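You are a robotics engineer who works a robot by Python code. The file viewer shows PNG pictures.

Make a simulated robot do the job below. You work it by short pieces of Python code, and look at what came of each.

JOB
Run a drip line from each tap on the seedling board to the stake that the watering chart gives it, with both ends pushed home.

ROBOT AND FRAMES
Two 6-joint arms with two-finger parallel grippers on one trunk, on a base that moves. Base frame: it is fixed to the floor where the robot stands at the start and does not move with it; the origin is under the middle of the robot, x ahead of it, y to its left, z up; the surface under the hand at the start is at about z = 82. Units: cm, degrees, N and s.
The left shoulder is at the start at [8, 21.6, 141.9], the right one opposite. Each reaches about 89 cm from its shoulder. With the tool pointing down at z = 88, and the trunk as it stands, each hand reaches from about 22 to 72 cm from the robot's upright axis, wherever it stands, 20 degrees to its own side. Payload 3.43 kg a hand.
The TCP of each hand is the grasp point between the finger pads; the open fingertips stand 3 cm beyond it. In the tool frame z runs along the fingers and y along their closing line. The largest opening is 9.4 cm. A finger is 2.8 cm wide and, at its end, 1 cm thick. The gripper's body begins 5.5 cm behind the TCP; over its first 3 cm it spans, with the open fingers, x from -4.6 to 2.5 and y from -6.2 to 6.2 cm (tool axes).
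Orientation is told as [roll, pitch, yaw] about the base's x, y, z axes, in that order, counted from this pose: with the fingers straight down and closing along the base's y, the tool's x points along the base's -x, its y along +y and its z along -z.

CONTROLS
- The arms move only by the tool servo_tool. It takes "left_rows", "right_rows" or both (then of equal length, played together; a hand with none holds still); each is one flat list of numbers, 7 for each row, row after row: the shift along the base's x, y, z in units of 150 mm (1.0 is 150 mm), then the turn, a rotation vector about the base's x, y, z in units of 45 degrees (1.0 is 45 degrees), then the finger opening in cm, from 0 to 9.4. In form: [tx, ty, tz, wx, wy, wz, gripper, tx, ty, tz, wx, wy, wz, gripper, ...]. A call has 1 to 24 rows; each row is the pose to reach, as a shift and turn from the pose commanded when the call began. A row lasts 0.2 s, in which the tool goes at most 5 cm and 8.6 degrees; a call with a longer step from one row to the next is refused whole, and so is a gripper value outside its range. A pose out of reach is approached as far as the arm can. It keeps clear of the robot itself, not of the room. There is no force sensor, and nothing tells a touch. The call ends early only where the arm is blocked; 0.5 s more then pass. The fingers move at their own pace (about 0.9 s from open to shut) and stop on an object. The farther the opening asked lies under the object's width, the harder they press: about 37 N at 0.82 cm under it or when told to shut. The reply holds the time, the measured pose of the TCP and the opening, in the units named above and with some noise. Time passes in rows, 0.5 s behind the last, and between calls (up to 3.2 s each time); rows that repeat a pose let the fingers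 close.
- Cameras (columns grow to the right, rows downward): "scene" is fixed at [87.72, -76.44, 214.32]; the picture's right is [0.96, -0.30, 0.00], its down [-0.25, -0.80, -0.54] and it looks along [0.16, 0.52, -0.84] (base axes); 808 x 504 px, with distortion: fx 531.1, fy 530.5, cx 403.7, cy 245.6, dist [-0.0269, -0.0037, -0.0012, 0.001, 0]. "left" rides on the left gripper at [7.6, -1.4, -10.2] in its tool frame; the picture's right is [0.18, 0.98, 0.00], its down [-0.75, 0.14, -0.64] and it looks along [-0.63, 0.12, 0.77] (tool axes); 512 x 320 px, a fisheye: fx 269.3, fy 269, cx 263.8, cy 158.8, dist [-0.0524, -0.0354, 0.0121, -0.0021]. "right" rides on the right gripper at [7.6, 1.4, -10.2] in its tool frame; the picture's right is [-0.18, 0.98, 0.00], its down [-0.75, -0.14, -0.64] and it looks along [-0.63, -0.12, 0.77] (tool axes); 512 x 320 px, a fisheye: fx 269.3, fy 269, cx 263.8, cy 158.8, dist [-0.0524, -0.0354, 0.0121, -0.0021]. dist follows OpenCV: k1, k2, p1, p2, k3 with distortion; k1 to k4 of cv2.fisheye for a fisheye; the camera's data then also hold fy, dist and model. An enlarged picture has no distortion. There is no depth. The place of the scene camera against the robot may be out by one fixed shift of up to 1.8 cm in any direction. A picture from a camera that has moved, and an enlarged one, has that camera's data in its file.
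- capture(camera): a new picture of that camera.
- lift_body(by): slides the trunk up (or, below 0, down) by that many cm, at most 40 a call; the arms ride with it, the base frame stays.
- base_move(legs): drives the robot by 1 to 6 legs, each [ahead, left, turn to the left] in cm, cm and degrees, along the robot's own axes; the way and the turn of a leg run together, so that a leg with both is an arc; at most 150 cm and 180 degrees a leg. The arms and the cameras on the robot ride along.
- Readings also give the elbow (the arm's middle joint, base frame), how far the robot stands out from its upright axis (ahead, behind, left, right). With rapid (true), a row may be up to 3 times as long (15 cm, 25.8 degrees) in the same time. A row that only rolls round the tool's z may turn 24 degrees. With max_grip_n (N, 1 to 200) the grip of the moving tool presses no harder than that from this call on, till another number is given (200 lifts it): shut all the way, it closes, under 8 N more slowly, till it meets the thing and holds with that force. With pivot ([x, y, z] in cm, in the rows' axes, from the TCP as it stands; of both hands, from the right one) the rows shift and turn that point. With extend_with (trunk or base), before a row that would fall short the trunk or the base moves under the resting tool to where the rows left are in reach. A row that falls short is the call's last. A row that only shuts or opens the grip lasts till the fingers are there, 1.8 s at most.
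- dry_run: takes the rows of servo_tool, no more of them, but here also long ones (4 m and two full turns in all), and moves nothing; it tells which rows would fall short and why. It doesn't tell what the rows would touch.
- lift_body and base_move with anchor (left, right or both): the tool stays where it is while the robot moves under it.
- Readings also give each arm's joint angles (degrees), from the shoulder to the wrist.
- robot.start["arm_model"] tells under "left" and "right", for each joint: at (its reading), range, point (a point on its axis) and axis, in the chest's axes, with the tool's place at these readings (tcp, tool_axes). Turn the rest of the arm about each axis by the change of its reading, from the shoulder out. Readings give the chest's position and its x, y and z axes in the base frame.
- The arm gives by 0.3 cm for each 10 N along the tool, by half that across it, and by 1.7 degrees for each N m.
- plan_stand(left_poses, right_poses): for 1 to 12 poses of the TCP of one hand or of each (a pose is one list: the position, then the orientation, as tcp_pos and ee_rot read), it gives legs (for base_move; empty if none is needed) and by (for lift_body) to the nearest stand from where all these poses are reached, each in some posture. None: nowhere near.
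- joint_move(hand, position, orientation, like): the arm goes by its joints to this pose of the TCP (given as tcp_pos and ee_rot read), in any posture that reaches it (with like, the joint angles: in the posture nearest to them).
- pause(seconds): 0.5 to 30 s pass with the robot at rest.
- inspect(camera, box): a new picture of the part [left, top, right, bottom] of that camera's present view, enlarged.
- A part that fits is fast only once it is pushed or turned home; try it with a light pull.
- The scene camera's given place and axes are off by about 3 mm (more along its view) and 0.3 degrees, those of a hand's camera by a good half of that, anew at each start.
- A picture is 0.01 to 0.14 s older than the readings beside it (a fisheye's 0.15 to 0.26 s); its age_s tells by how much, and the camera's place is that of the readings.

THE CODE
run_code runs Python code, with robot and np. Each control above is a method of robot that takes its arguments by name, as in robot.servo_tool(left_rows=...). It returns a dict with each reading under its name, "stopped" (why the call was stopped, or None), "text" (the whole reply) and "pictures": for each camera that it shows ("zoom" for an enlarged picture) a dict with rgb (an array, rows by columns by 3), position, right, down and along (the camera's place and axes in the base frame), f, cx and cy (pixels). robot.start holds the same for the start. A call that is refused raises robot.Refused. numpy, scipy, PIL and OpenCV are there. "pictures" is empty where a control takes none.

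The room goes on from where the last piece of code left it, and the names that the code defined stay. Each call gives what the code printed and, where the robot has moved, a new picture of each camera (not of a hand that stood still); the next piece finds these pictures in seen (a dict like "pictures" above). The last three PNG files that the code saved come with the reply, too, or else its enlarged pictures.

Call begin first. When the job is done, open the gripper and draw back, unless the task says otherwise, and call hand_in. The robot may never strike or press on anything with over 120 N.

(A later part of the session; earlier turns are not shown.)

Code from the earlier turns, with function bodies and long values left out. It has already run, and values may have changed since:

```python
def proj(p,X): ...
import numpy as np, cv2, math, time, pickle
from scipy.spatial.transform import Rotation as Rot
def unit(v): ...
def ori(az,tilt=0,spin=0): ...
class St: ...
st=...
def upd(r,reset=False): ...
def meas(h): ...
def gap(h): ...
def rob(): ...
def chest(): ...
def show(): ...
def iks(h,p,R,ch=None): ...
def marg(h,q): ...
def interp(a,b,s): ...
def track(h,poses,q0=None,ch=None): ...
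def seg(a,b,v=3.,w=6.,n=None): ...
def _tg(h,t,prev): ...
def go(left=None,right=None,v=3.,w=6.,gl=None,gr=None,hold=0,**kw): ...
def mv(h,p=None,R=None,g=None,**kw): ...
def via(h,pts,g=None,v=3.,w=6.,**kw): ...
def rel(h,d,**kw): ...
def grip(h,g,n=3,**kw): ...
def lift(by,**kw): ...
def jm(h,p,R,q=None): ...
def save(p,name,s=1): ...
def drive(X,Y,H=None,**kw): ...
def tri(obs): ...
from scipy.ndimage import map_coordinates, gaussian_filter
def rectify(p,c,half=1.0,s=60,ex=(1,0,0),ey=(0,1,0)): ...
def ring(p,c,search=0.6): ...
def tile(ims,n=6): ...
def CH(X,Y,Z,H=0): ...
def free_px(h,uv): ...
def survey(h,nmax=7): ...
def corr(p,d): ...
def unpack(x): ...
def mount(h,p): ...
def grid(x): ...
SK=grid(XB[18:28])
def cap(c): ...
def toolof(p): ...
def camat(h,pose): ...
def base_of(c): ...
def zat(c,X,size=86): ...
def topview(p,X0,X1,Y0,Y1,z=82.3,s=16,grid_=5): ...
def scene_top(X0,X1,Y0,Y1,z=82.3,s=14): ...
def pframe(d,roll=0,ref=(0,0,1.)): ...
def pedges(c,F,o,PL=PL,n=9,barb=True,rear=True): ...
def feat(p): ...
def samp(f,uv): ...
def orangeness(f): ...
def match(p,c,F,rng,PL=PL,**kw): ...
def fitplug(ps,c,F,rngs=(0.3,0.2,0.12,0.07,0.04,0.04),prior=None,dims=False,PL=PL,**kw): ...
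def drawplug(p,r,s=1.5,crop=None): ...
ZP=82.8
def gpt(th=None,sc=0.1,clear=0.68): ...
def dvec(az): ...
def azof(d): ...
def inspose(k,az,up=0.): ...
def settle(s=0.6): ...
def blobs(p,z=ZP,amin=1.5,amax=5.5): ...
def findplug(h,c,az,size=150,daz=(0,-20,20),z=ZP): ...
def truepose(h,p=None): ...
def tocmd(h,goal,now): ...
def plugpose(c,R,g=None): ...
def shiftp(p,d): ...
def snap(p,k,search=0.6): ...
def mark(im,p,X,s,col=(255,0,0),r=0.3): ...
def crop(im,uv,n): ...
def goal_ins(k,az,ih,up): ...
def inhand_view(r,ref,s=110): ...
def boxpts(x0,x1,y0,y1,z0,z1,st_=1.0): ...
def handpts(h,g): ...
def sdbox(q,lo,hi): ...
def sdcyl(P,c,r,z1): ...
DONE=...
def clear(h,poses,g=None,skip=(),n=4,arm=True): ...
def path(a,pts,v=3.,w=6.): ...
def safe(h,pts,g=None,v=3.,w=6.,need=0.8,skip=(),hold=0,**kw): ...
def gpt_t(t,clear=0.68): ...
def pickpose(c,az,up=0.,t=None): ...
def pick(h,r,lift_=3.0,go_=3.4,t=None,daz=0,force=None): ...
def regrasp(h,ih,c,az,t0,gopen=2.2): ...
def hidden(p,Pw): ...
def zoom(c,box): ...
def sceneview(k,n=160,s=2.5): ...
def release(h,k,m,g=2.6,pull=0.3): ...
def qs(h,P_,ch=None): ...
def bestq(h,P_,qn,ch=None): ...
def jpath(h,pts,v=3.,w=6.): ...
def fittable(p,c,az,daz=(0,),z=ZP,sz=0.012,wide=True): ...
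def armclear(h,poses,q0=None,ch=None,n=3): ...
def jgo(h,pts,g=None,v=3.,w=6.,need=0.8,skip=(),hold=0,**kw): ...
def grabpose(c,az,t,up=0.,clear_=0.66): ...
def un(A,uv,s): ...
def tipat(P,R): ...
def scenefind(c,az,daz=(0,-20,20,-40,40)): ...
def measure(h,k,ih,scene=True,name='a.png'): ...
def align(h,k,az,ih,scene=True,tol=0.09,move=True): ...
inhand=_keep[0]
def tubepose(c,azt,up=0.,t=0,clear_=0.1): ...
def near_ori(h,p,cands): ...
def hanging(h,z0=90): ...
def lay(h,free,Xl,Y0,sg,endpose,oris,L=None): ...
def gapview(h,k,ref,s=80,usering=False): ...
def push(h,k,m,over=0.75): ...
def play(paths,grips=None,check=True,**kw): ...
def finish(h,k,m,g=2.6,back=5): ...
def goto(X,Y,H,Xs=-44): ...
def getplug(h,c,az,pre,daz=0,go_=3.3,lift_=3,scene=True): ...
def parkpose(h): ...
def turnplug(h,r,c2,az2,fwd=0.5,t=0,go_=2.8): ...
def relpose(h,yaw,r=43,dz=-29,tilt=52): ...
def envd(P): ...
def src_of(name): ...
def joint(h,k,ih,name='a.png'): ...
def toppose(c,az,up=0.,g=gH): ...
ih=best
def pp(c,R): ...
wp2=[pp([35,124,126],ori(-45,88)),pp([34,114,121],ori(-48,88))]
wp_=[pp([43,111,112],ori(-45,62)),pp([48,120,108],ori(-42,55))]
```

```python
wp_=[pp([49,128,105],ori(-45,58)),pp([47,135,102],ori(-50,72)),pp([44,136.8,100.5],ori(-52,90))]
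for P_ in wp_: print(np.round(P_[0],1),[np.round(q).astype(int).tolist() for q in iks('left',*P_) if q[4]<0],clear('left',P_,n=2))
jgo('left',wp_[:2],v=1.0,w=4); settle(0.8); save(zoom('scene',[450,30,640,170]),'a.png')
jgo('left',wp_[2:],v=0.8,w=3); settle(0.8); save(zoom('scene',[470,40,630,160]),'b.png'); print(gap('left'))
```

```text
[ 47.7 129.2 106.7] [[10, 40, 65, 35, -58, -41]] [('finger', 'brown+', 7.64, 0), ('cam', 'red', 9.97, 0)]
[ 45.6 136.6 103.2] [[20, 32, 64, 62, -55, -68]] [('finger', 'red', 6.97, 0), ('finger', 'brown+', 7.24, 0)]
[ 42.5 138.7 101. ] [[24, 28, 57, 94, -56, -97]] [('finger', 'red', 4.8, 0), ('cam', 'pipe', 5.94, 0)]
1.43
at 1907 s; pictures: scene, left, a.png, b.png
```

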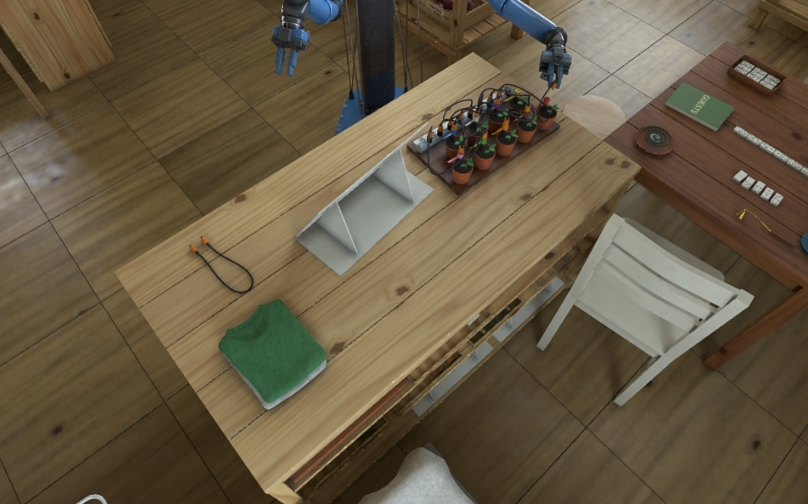

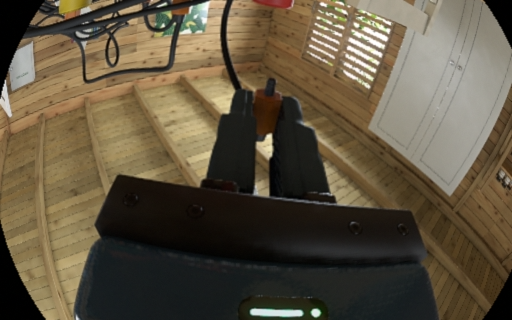

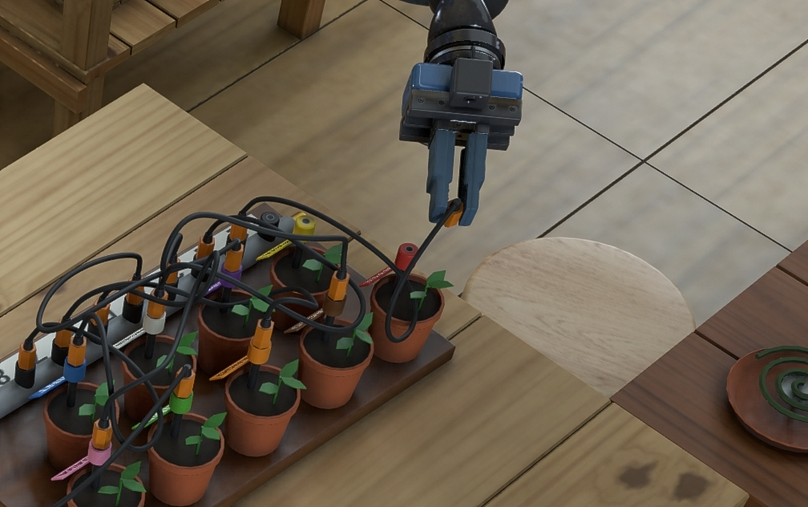

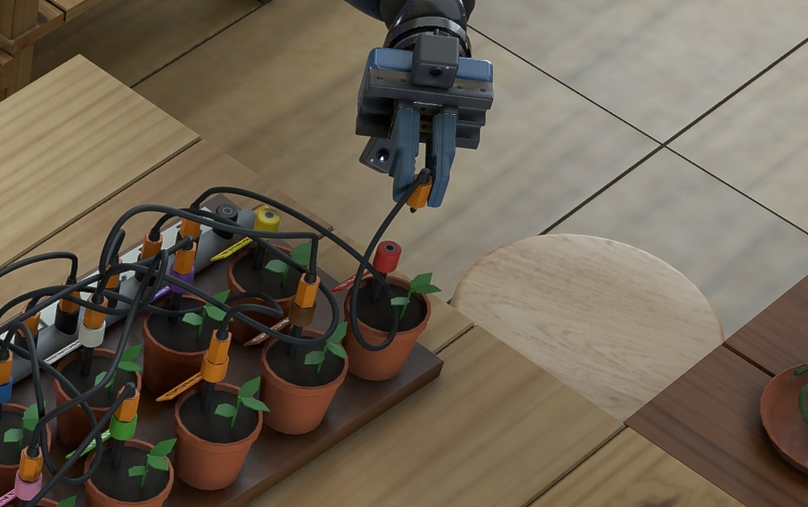

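```python
ih=inhand('left',prev=ih,sth=0.03)
def goalH(k,az,ih,up):
    R=ori(az,90); d=R@ih['Ft'][:,2]; ax=np.cross(d,[0,0,-1.]); R=Rot.from_rotvec(ax/max(1e-9,np.linalg.norm(ax))*math.asin(min(1,np.linalg.norm(ax)))).as_matrix()@R
    return SK[k]+[0,0,1.095+up]-R@ih['g'],R
G=tocmd('left',goalH('red',-52,ih,1.9),truepose('left',ih['p']))
safe('left',[G],v=0.7,hold=2,need=0.5); settle(0.8)
tp,tR=meas('left'); p=zat('left',SK['red']+[0,0,0.6],110); z=zat('scene',SK['red']+[0,0,1.5],84)
a=p['rgb'].copy(); mark(a,p,SK['red'],1,r=1.05); mark(a,p,SK['red']-[0,0,2.0],1,(0,255,0),r=1.05)
save(np.rot90(a,2).copy(),'a.png',1.5)
b=cv2.resize(z['rgb'],None,fx=3.3,fy=3.3,interpolation=cv2.INTER_CUBIC); mark(b,z,SK['red'],3.3); mark(b,z,SK['red'],3.3,r=1.05)
save(crop(b,(proj(z,SK['red']+[0,0,1.5])+.5)*3.3,260),'b.png')
```

```text
in hand [0.38 0.07 2.56] theta 90.5 side -0.3 q 0.53 gap 1.43
at 1909 s; pictures: scene, left, a.png, b.png
```

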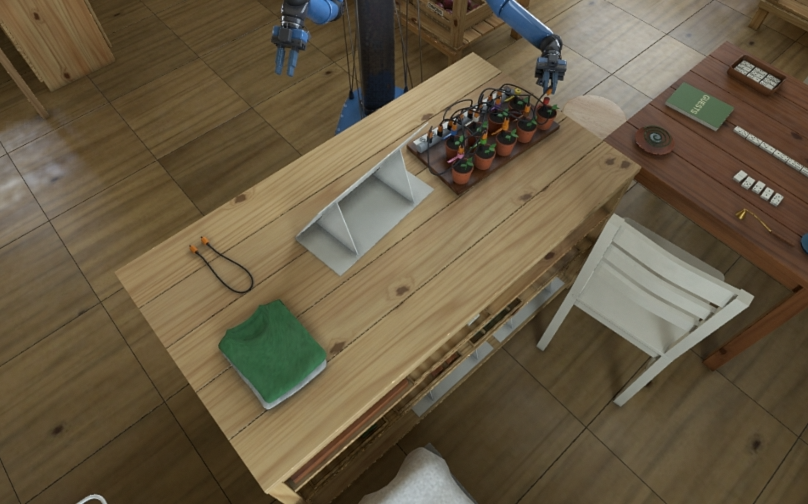

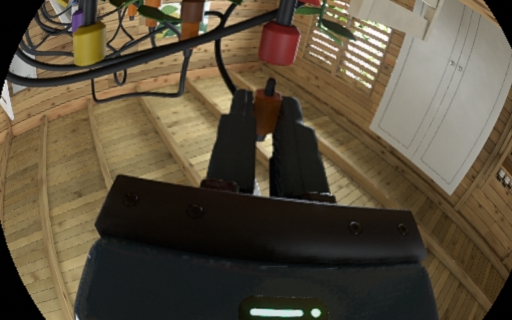

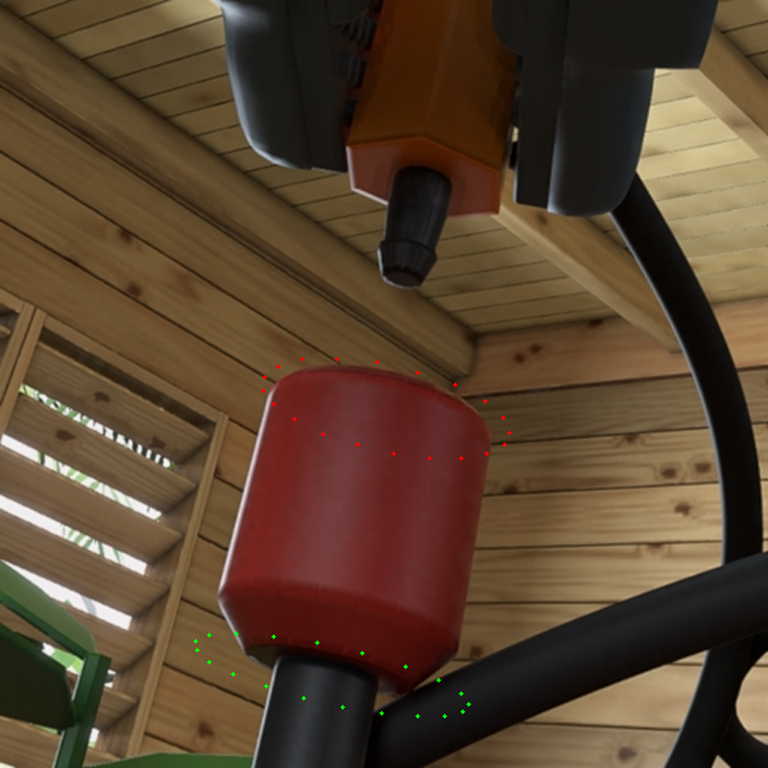

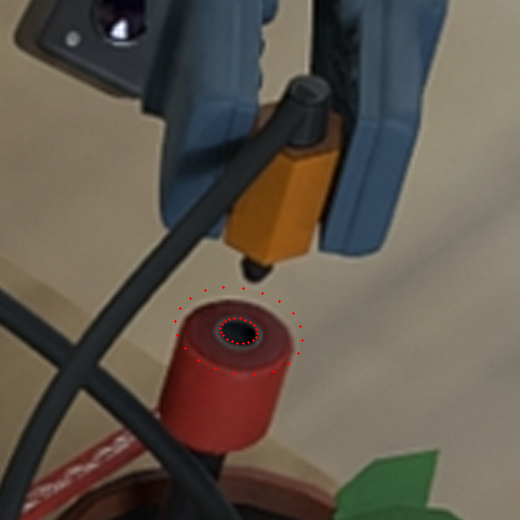

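```python
def silsnap(p,k,name=None):
    c=SK[k]; v=unit(c-p['position']); ex=unit(np.cross(v,[0,0,1.])); ey=np.cross(ex,v); vh=unit(v*[1,1,0])
    f=cv2.GaussianBlur(p['rgb'].astype(np.float32),(0,0),1.0)+6; red=np.log(f[...,0]/f[...,1])
    def edge(P,n,rng):
        s=np.linspace(-rng,rng,81); uv=proj(p,P+s[:,None]*n); g=map_coordinates(red,[uv[:,1],uv[:,0]],order=1); d=-np.gradient(g); i=int(d[2:-2].argmax())+2
        w=np.clip(d[i-2:i+3],0,None); return (s[i-2:i+3]@w)/w.sum(),uv[i]
    a=b=0.; R=0.92; vis=p['rgb'].copy()
    for rng in (0.35,0.12):
        o=c+a*ex+b*ey; L=[];Rr=[];Tt=[]
        for zz in np.linspace(-0.45,-1.3,7):
            e,u1=edge(o+[0,0,zz]+R*ex,ex,rng); Rr.append(e); e,u2=edge(o+[0,0,zz]-R*ex,-ex,rng); L.append(e)
            if rng<0.2: [cv2.circle(vis,tuple(int(x) for x in u),2,(0,255,0),-1) for u in (u1,u2)]
        for an in np.radians(np.linspace(-35,35,9)):
            e,u=edge(o+(R-0.11)*(-vh*np.cos(an)+ex*np.sin(an)),ey,rng); Tt.append(e)
            if rng<0.2: cv2.circle(vis,tuple(int(x) for x in u),2,(0,255,255),-1)
        a+=(np.median(Rr)-np.median(L))/2; R+=(np.median(Rr)+np.median(L))/2; b+=np.median(Tt)
    if name: save(np.rot90(vis,2).copy(),name)
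    return shiftp(p,-(a*ex+b*ey)),(round(a,3),round(b,3),round(R,3))
def jointH(h,k,ih,name='a.png',extra=()):
    tp,tR=meas(h); p=zat(h,tp+tR@(ih['g']+1.6*ih['Ft'][:,2]),112); p,info=silsnap(p,k,'b.png'); tp,tR=toolof(p)
    z=zat('scene',SK[k]+[0,0,1.5],84); z2,sh2,s2,_=snap(z,k,0.3)
    if s2>0.45: z=z2
    c0=tp+tR@ih['g']; F0=tR@ih['Ft']
    pr=lambda c,F:np.r_[(c-c0)/0.2,Rot.from_matrix(F0.T@F).as_rotvec()/[0.03,0.03,0.1]]
    r=fitplug([p,z]+list(extra),c0,F0,(0.25,0.15,0.1,0.07,0.05,0.04),pr,rear=False)
    r['p']=p; r['g']=tR.T@(r['c']-tp); r['Ft']=tR.T@r['F']; r['tool']=(tp,tR); r['tip']=r['c']+r['F'][:,2]*2.07; r['e']=r['tip']-SK[k]; d=r['Ft'][:,2]
    mp,mR=meas(h)
    print('sil',info,'ring %.2f'%s2,'g',r['g'],'theta %.1f'%math.degrees(math.atan2(d[0],d[2])),'lean',np.degrees(r['F'][:2,2]).round(1),'q %.2f'%r['q'],'e',r['e'],'| by readings',mp+mR@(r['g']+2.07*d)-SK[k])
    a=drawplug(p,r,1); b=drawplug(z,r,3.3); mark(b,z,SK[k],3.3)
    save(np.hstack([np.rot90(a,2)[40:460,60:460],crop(b,(proj(z,SK[k]+[0,0,1.5])+.5)*3.3,210)]),name); return r
j1=jointH('left','red',ih); j2=jointH('left','red',j1)
```

```text
sil (np.float64(-0.015), np.float64(0.032), np.float64(0.915)) ring 0.86 g [0.49 0.04 2.39] theta 91.6 lean [-0.2  1. ] q 0.47 e [-0.14  0.24  0.97] | by readings [-0.13  0.17  0.98]
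sil (np.float64(-0.01), np.float64(0.031), np.float64(0.916)) ring 0.86 g [0.5  0.03 2.38] theta 91.7 lean [-0.2  1.1] q 0.47 e [-0.14  0.25  0.97] | by readings [-0.14  0.18  0.97]
at 1909 s; pictures: b.png, a.png
```

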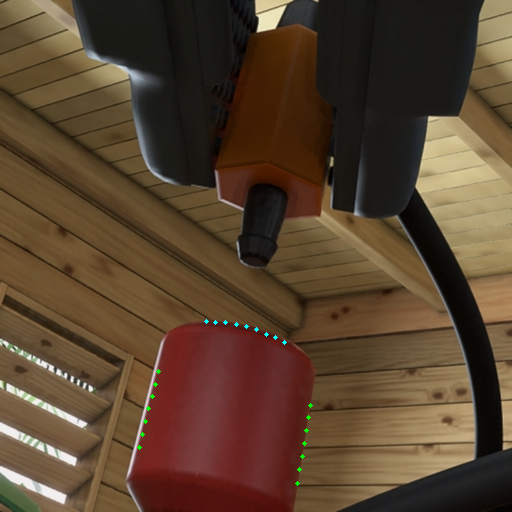

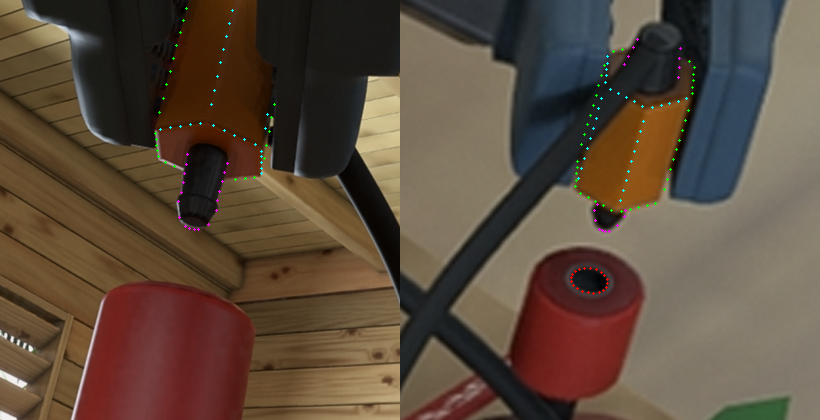

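```python
m=j2
for i in range(4):
    e=m['e']
    if np.hypot(*e[:2])<0.07 and e[2]<0.55: break
    rel('left',[-0.85*e[0],-0.85*e[1],0.42-e[2]],hold=2); settle(0.6); m=jointH('left','red',m)
```

```text
sil (np.float64(0.047), np.float64(-0.023), np.float64(0.919)) ring 0.69 g [0.5  0.03 2.39] theta 91.9 lean [-0.4  1.3] q 0.49 e [ 0.01 -0.    0.44] | by readings [ 0.04 -0.08  0.53]
at 1911 s; pictures: scene, left, b.png, a.png
```

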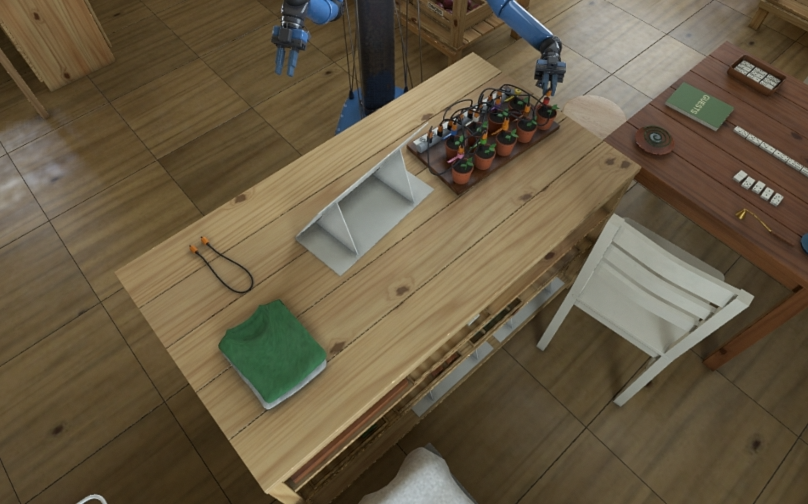

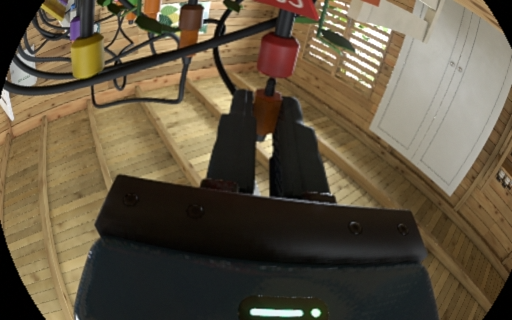

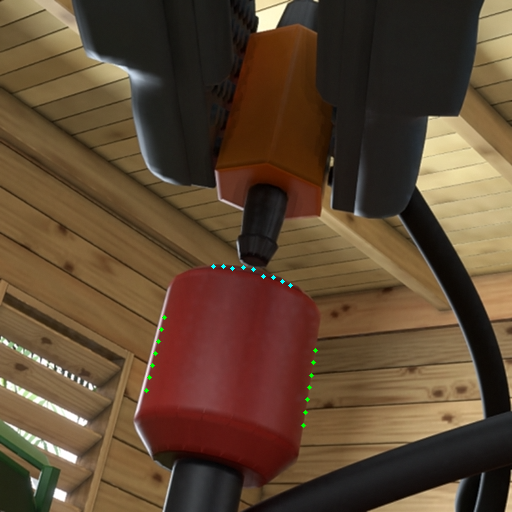

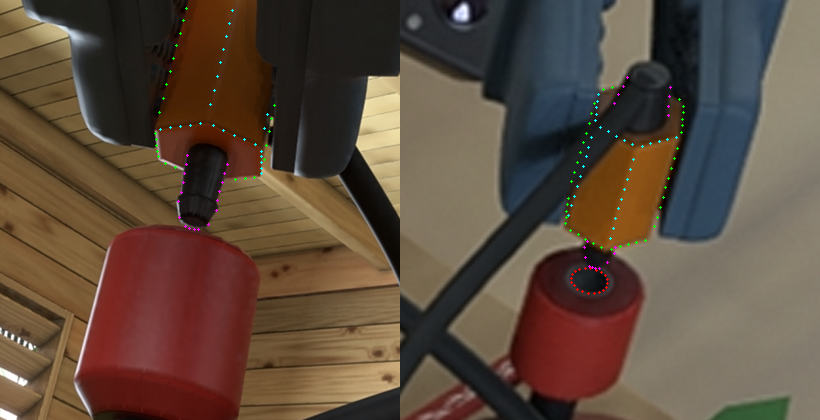

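```python
seat=st.cmd['left'][0]-[m['e'][0],m['e'][1],m['e'][2]+0.96]; m['seat']=seat
mv('left',seat+[0,0,0.55],v=0.25,hold=2); settle(0.6)
print('lag',meas('left')[0]-st.cmd['left'][0]); x=jointH('left','red',m)
```

```text
lag [0.17 0.03 0.36]
sil (np.float64(0.034), np.float64(-0.117), np.float64(0.927)) ring 0.42 g [0.39 0.04 2.55] theta 90.8 lean [0.6 0.3] q 0.40 e [ 0.09 -0.09 -0.17] | by readings [ 0.17 -0.29 -0.08]
at 1913 s; pictures: scene, left, b.png, a.png
```

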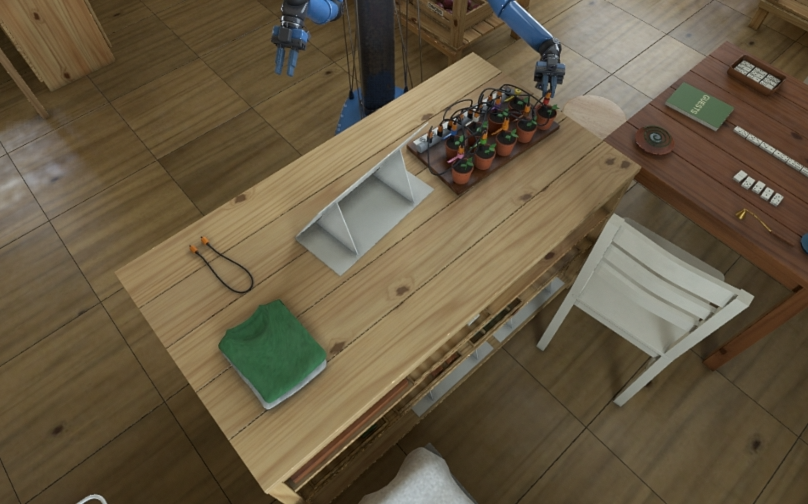

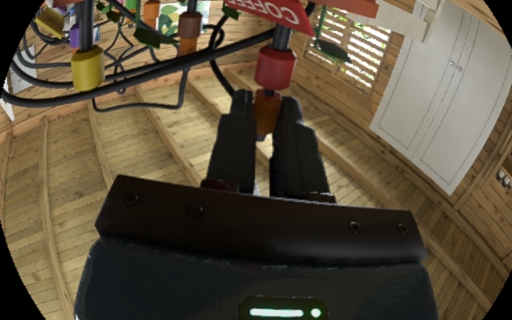

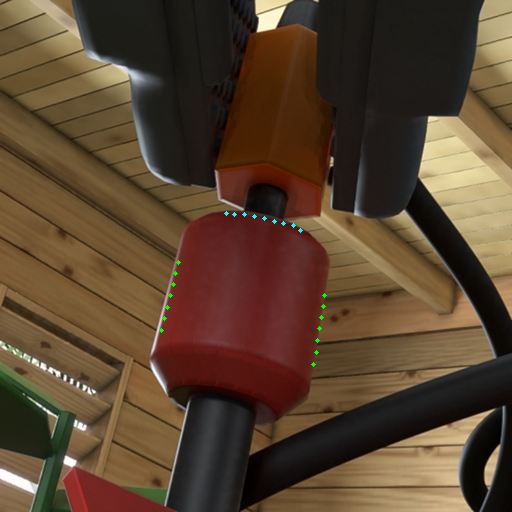

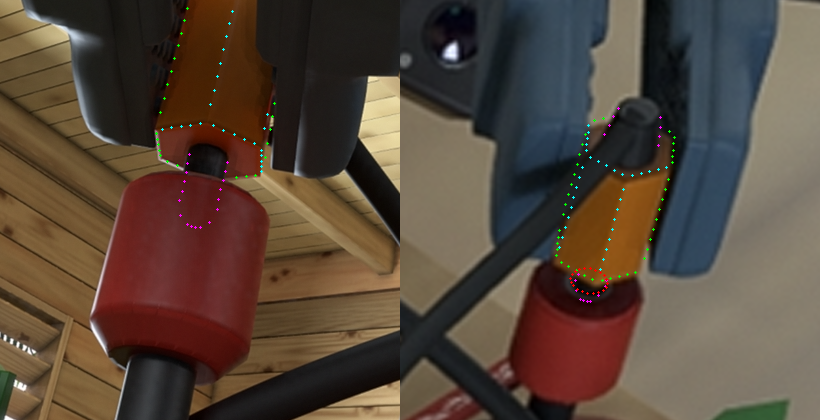

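```python
def faceH(h,k,ref):
    tp,tR=meas(h); p=zat(h,tp+tR@(ref['g']+1.2*ref['Ft'][:,2]),100); tp,tR=toolof(p)
    f=tp+tR@(ref['g']+1.105*ref['Ft'][:,2])-SK[k]; mp,mR=meas(h); f2=mp+mR@(ref['g']+1.105*ref['Ft'][:,2])-SK[k]
    print('face cam',f,'readings',f2,'lag',mp-st.cmd[h][0],'gap',gap(h))
    return np.hstack([np.rot90(p['rgb'],2)[56:456,56:456],cv2.resize(sceneview(k),(400,400))]),f[2]
mv('left',seat+[0,0,0.1],v=0.2,hold=2); settle(0.5); a1,f=faceH('left','red',m)
if f<0.7:
    mv('left',seat-[0,0,0.55],v=0.2,hold=2); settle(0.5); a2,f=faceH('left','red',m); save(np.vstack([a1,a2]),'a.png')
else: save(a1,'a.png')
```

```text
face cam [-0.02 -0.09  0.53] readings [ 0.03 -0.06  0.49] lag [0.16 0.14 0.51] gap 1.44
face cam [ 0.08 -0.11  0.02] readings [ 0.04 -0.13 -0.04] lag [0.16 0.07 0.62] gap 1.44
at 1916 s; pictures: scene, left, a.png
```

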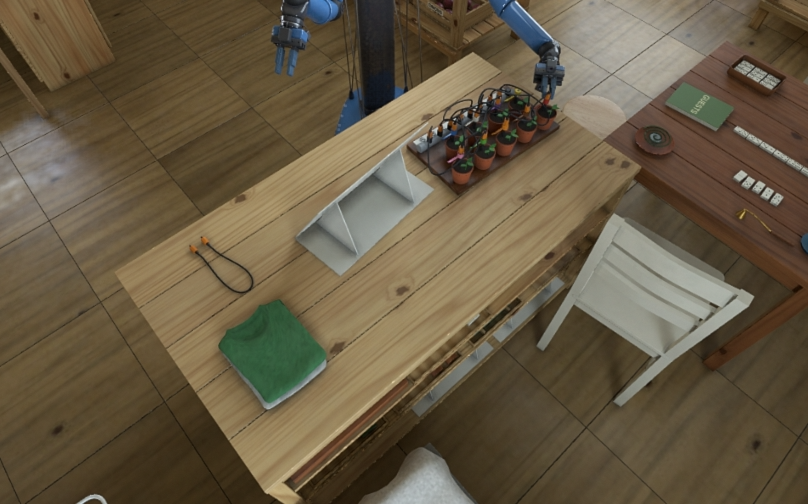

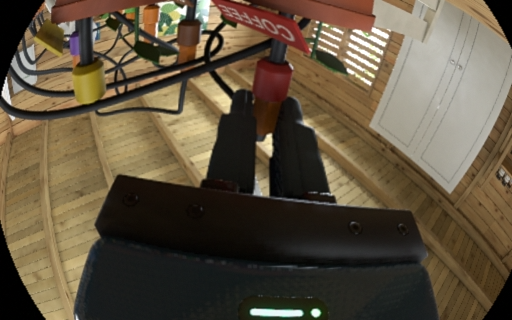

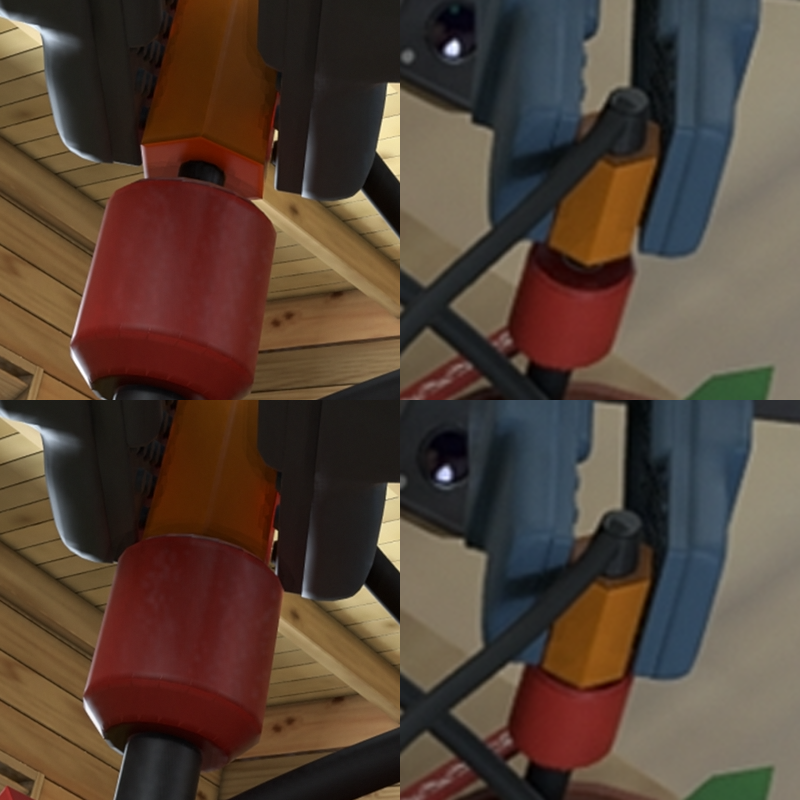

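```python
mv('left',seat-[0,0,0.78],v=0.2,hold=2); settle(0.5); a1,f1=faceH('left','red',m)
mv('left',seat+[0,0,0.28],v=0.25,hold=2); settle(0.5); a2,f2=faceH('left','red',m)
if f2<0.25:
    mv('left',seat-[0,0,0.05],v=0.3,hold=1); grip('left',2.8,n=1); settle(0.6); a3,f3=faceH('left','red',m); DONE.add('red')
    save(np.vstack([a2,a3]),'a.png')
else: save(np.vstack([a1,a2]),'a.png')
```

```text
face cam [-0.07 -0.06 -0.05] readings [ 0.03 -0.13 -0.04] lag [0.15 0.08 0.84] gap 1.44
face cam [ 0.11  0.11 -0.11] readings [ 0.04 -0.14 -0.03] lag [ 0.18  0.05 -0.17] gap 1.44
face cam [-0.16 -0.12 -0.28] readings [-0.03 -0.02 -0.24] lag [ 0.11  0.16 -0.04] gap 2.85
at 1922 s; pictures: scene, left, a.png
```

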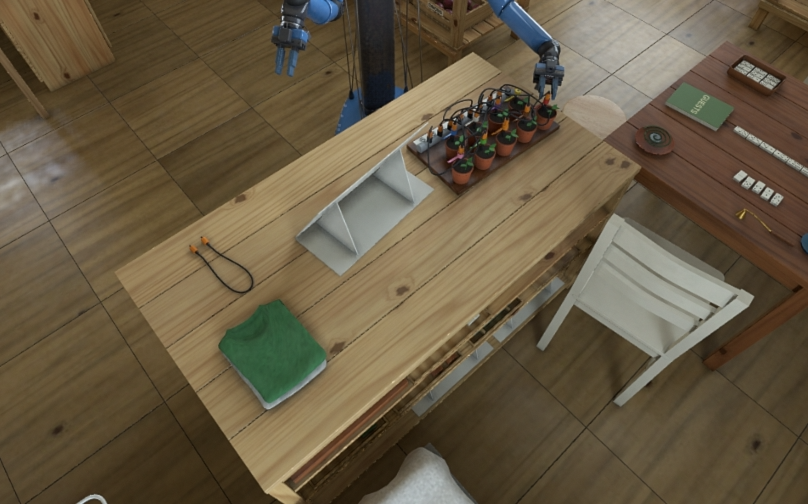

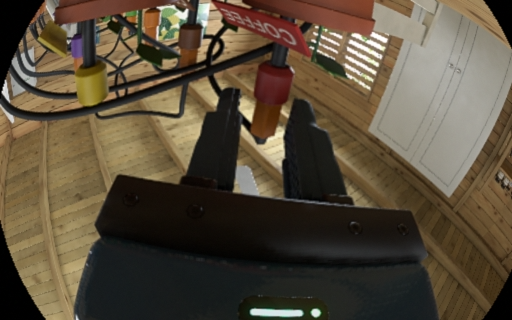

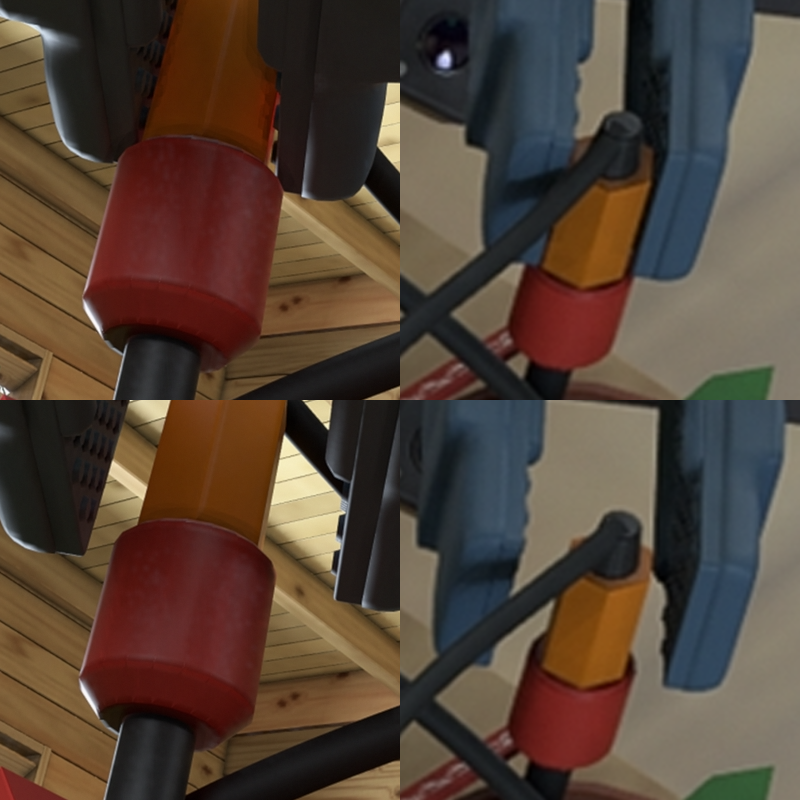

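```python
R=st.cmd['left'][1]; rel('left',-R[:,2]*4.5+[0,0,0.5],v=1.0); rel('left',[-1,1,7],v=1.5)
jgo('left',[([33,146,108],ori(-45,60)),([27,146,107],ori(-45,42))],v=2,w=5); settle(0.8)
save(zoom('scene',[440,55,590,160]),'a.png'); p=cap('left'); save(np.rot90(zoom('left',[110,0,400,130])['rgb'],2).copy(),'b.png',1.5)
```

```text
at 1928 s; pictures: scene, left, a.png, b.png
```

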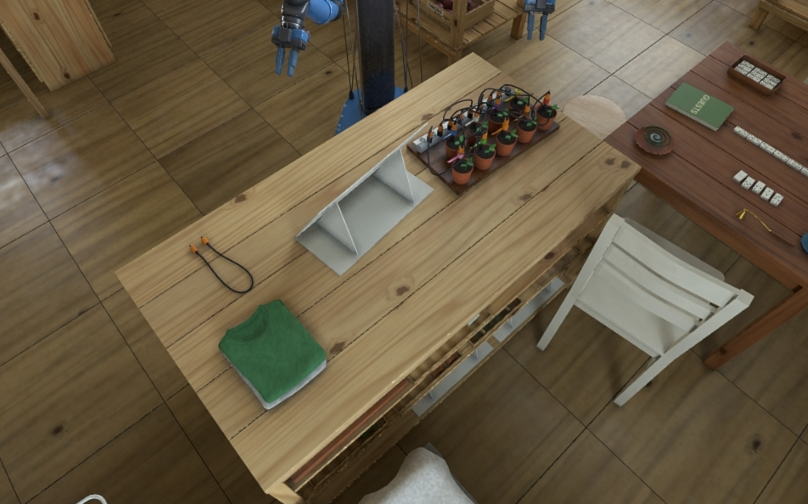

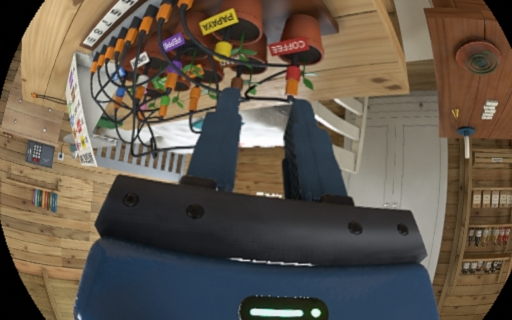

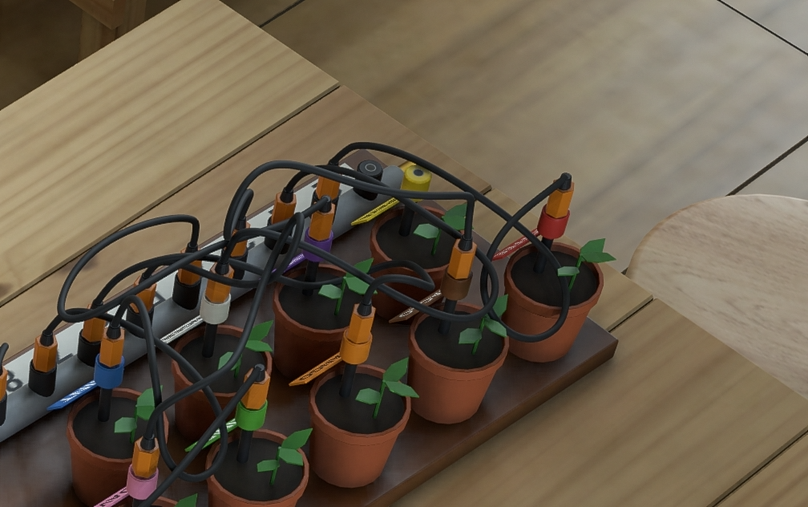

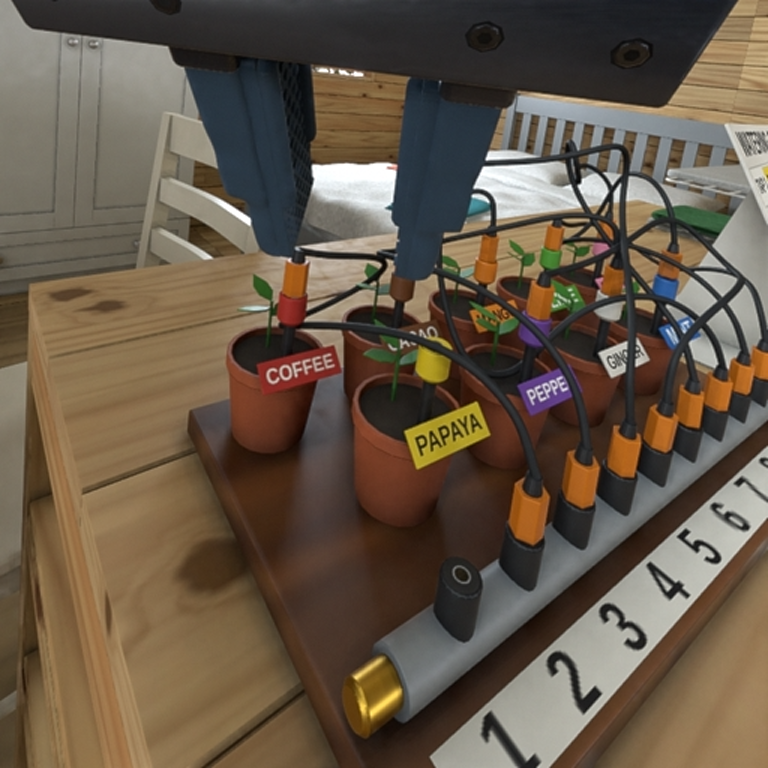

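```python
jgo('left',[parkpose('left')])
lift(149-chest()[0][2]); settle(0.5); upd(st.r,True)
sA=scenefind([8.5,21.4,ZP],180); sA2=scenefind([8.2,25.4,ZP],180)
for Xb in (-5,0,5):
  for Z in (138,144):
    ch=CH(Xb,-33,Z,-15); out=[]
    for da in (0,-8,-15):
        q=qs('left',pickpose(sA['c'],sA['az']+da),ch); out.append(q[0] if q else None)
    print(Xb,Z,out)
```

```text
scene plug [ 9.33 21.38 82.8 ] -175.7 dz 0.01 q 0.66
scene plug [ 8.95 25.4  82.8 ] -177.3 dz 0.05 q 0.66
-5 138 [[80, 8, 83, -41, -111, -69], [79, 5, 87, -43, -107, -75], [77, 2, 91, -44, -104, -80]]
-5 144 [[80, 10, 70, -39, -102, -62], [79, 7, 74, -41, -99, -67], [77, 3, 78, -43, -96, -72]]
0 138 [[87, 5, 87, -43, -107, -75], [86, 2, 91, -44, -103, -81], [85, -1, 95, -45, -99, -86]]
0 144 [[87, 7, 74, -41, -99, -67], [86, 3, 78, -43, -95, -73], [85, 0, 82, -44, -91, -78]]
5 138 [[94, 3, 90, -44, -103, -81], [93, -1, 94, -45, -98, -86], [93, -4, 97, -45, -93, -91]]
5 144 [[94, 5, 77, -43, -94, -73], [93, 1, 81, -44, -90, -79], [93, -2, 84, -45, -85, -84]]
at 1933 s; pictures: scene, right, left, 2025_zoom.png, 2026_zoom.png
```

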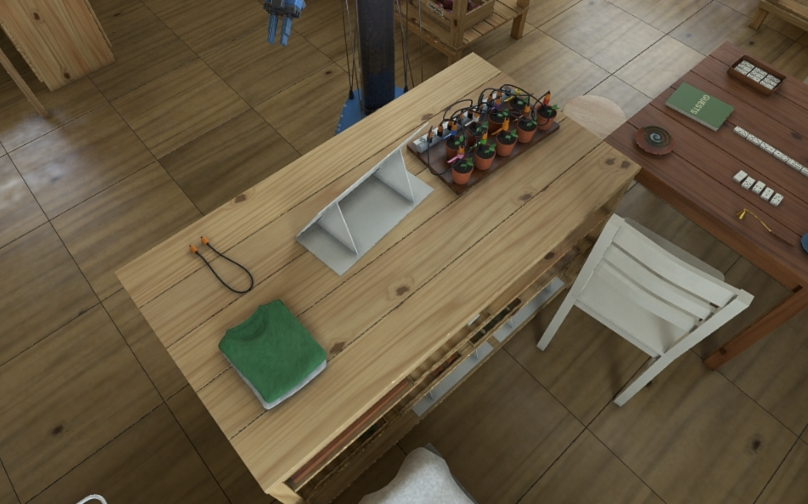

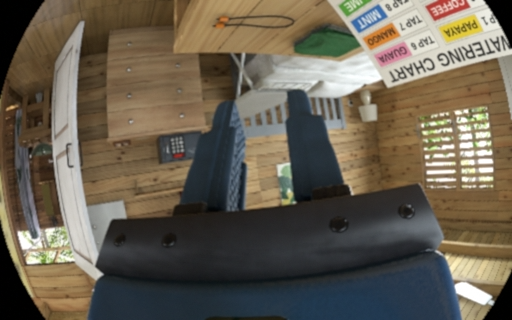

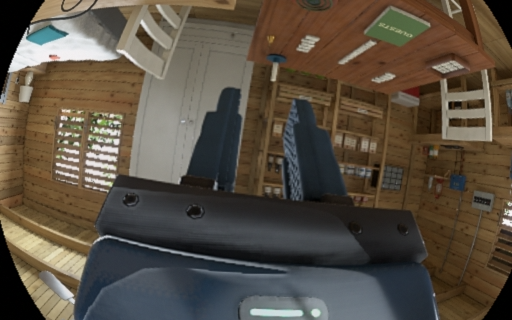

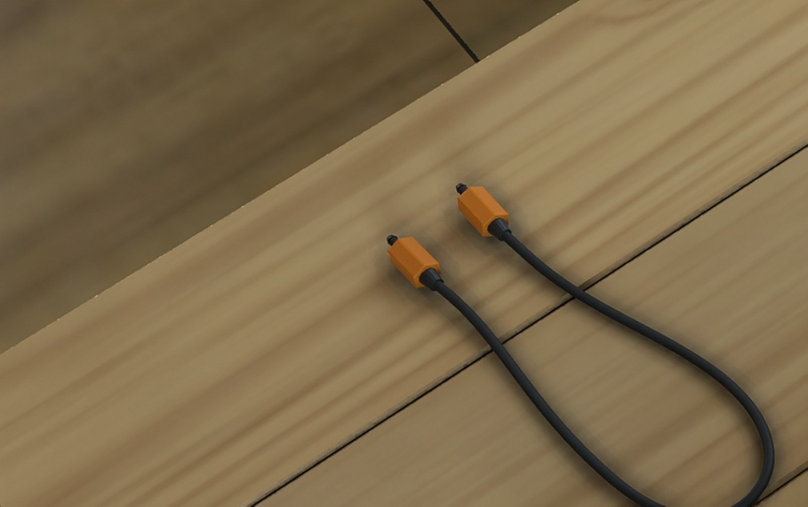

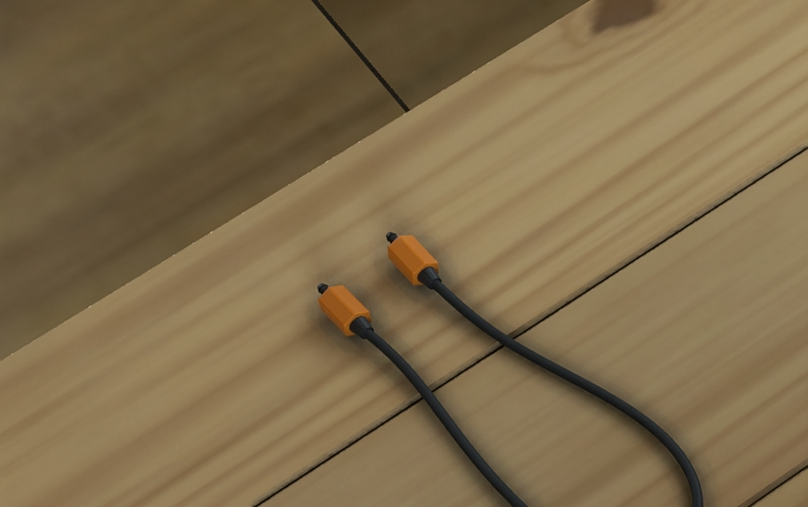

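```python
drive(-44,rob()[1]); drive(rob()[0],rob()[1],-15); drive(-44,10); settle(1); upd(st.r,True)
jgo('right',[relpose('right',-25,52,-20,62),relpose('right',-25,57,0,85),relpose('right',-25,52,32,115)])
drive(-44,-33.5); drive(rob()[0],rob()[1],-15); settle(1); upd(st.r,True); print(rob())
jgo('left',[relpose('left',45,46),relpose('left',72,44)],g=3.2)
drive(-15,-33.5); print(rob()); drive(3,-33.3,-15); settle(1); upd(st.r,True)
lift(143-chest()[0][2]); settle(1); upd(st.r,True); show()
azA=sA['az']+360-8
wpA=[([24,22,104],ori(100,30,60)),([15,21,96],ori(160,38,160)),pickpose(sA['c'],azA,3.5)]
for p_,R_ in wpA: print(qs('left',(np.array(p_,float),R_)))
P=jpath('left',[(np.array(p_,float),R_) for p_,R_ in wpA]); print(clear('left',P),armclear('left',P),track('left',P)[0])
```

```text
[-43.74 -33.2  -14.9 ]
[-14.93 -33.3  -15.  ]
t 1966.4 robot [  3.22 -33.84 -15.5 ] chest [  3.19 -33.63 143.38] stopped None
  left [ 40.75  21.67 113.93] z [ 0.43  0.66 -0.61] x [-0.34 -0.51 -0.79] gap 3.26 q [ 71.6  -2.    0.  136.3  -0.6 -82.2   0.2] err [0. 0. 0.] 0.0
  right [ 44.56 -90.13 174.95] z [ 0.69 -0.59  0.43] x [ 0.32 -0.28 -0.9 ] gap 2.65 q [ 25.3  70.    0.  120.5   0.2 -75.3   0. ] err [0. 0. 0.] 0.0
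[[86, -6, 130, -14, -97, -36]]
[[87, -3, 109, -39, -101, -81]]
[[91, 1, 88, -44, -97, -82]]
[('finger', 'table', 3.62, 21), ('body', 'table', 7.58, 21), ('body', 'shirt', 15.3, 21), ('finger', 'shirt', 17.17, 6)] [('fore2', 'shirt', 15.09, 21), ('fore1', 'table', 15.96, 21), ('fore2', 'table', 16.43, 21)] True
at 1966 s; pictures: scene, right, left
```

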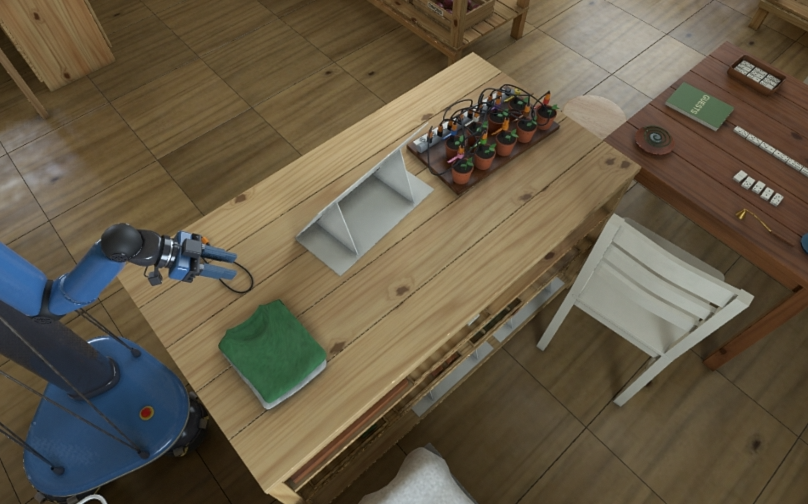

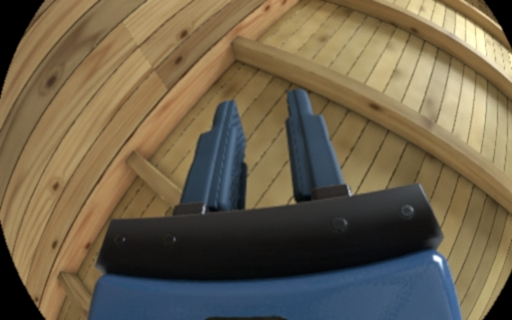

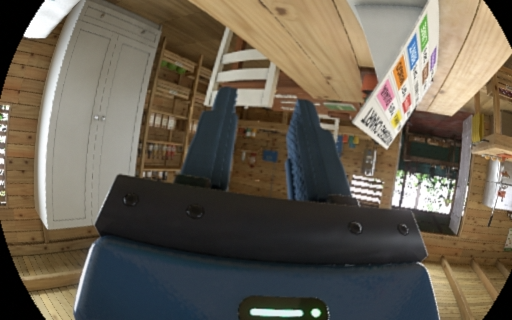

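```python
ih=getplug('left',sA['c'],sA['az'],wpA[:2],daz=-6,go_=3.0,scene=False)
save(drawplug(ih['p'],ih,1),'a.png'); show()
```

```text
plug [ 9.24 21.29 82.8 ] az -174.9 dz 0.04 q 0.59
up 0.9 plug [ 9.25 21.23 82.8 ] -174.9 q 0.61 in tool [-1.25 -0.05  3.63] z cam/reading 86.25 86.21
up 0.0 plug [ 9.35 21.32 82.78] -175.1 q 0.59 in tool [-0.52  0.06  2.79] z cam/reading 85.13 85.09
in hand [-0.67 -0.01  2.67] theta 45.3 side 1.0 q 0.37 gap 1.4
t 1977.5 robot [  3.22 -33.84 -15.5 ] chest [  3.18 -33.64 143.38] stopped None
  left [10.89 21.26 88.05] z [-0.71  0.01 -0.71] x [-0.71  0.01  0.71] gap 1.4 q [ 91.5   2.9   0.   85.3 -43.9 -97.9 -79.7] err [ 0.05  0.06 -0.11] 0.25
  right [ 44.55 -90.12 174.95] z [ 0.69 -0.59  0.43] x [ 0.32 -0.28 -0.9 ] gap 2.65 q [ 25.3  70.    0.  120.5   0.2 -75.3   0. ] err [-0.01  0.    0.  ] 0.0
at 1977 s; pictures: scene, left, a.png
```

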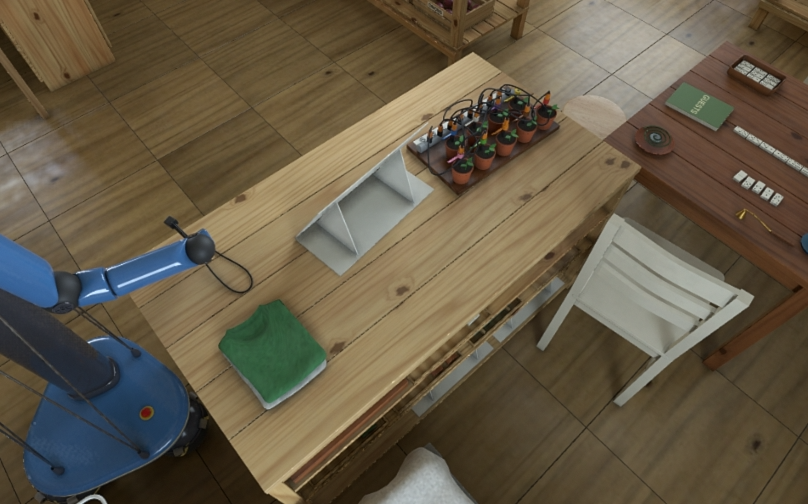

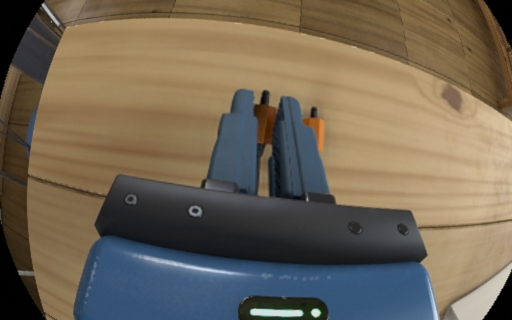

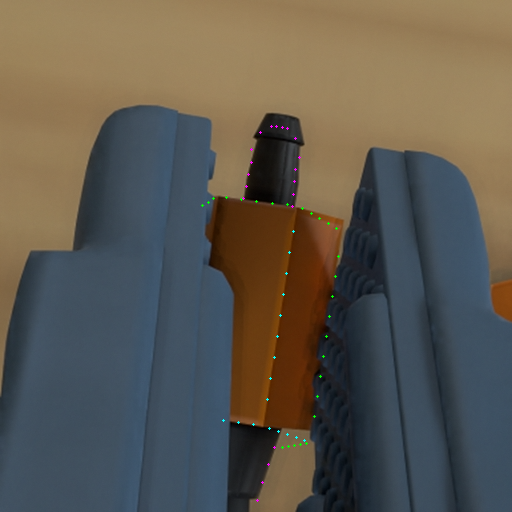

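```python
def refit(h,g0,ths=(44,50,56,62)):
    best=None
    for th in ths:
        t=math.radians(th); x=inhand(h,np.array(g0,float),np.array([math.sin(t),0,math.cos(t)]),sth=0.06)
        if best is None or x['q']>best['q']: best=x
    return best
ih=refit('left',[-0.55,0,2.75]); save(drawplug(ih['p'],ih,1),'a.png')
```

```text
in hand [-0.75  0.05  2.99] theta 55.2 side -0.2 q 0.58 gap 1.4
in hand [-0.76  0.05  3.  ] theta 55.3 side -0.3 q 0.58 gap 1.4
in hand [-0.76  0.05  3.  ] theta 55.4 side -0.3 q 0.6 gap 1.4
in hand [-0.76  0.05  3.01] theta 55.5 side -0.3 q 0.6 gap 1.4
at 1977 s; pictures: a.png
```

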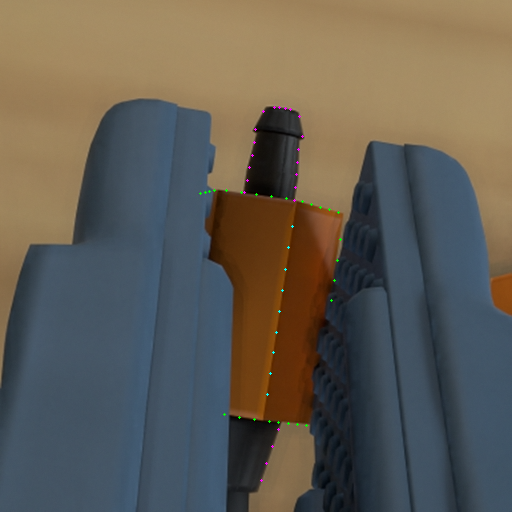

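```python
rel('left',[0,0,-2.8],v=0.8,hold=1); grip('left',2.8,n=1); settle(0.6); rel('left',[0,0,3],v=1.2); settle(0.7)
r=findplug('left',np.array([9.35,21.3,ZP]),-178,daz=(0,-8,8)); r['c'][2]=ZP
ih=pick('left',r,daz=0,go_=2.8,lift_=2.0)
ih=refit('left',[-0.55,0,2.95],(44,52)); save(drawplug(ih['p'],ih,1),'a.png')
```

```text
plug [ 9.11 21.   82.8 ] az -176.0 dz 0.03 q 0.57
up 0.9 plug [ 9.1  20.94 82.79] -176.0 q 0.66 in tool [-1.28 -0.13  3.52] z cam/reading 86.19 86.03
up 0.0 plug [ 9.13 20.97 82.79] -175.8 q 0.61 in tool [-0.5   0.02  2.97] z cam/reading 85.24 85.13
in hand [-0.52  0.06  3.05] theta 45.4 side -0.2 q 0.55 gap 1.43
in hand [-0.54  0.06  3.08] theta 45.4 side -0.2 q 0.54 gap 1.43
in hand [-0.54  0.06  3.07] theta 45.7 side -0.3 q 0.54 gap 1.43
at 1988 s; pictures: scene, left, a.png
```

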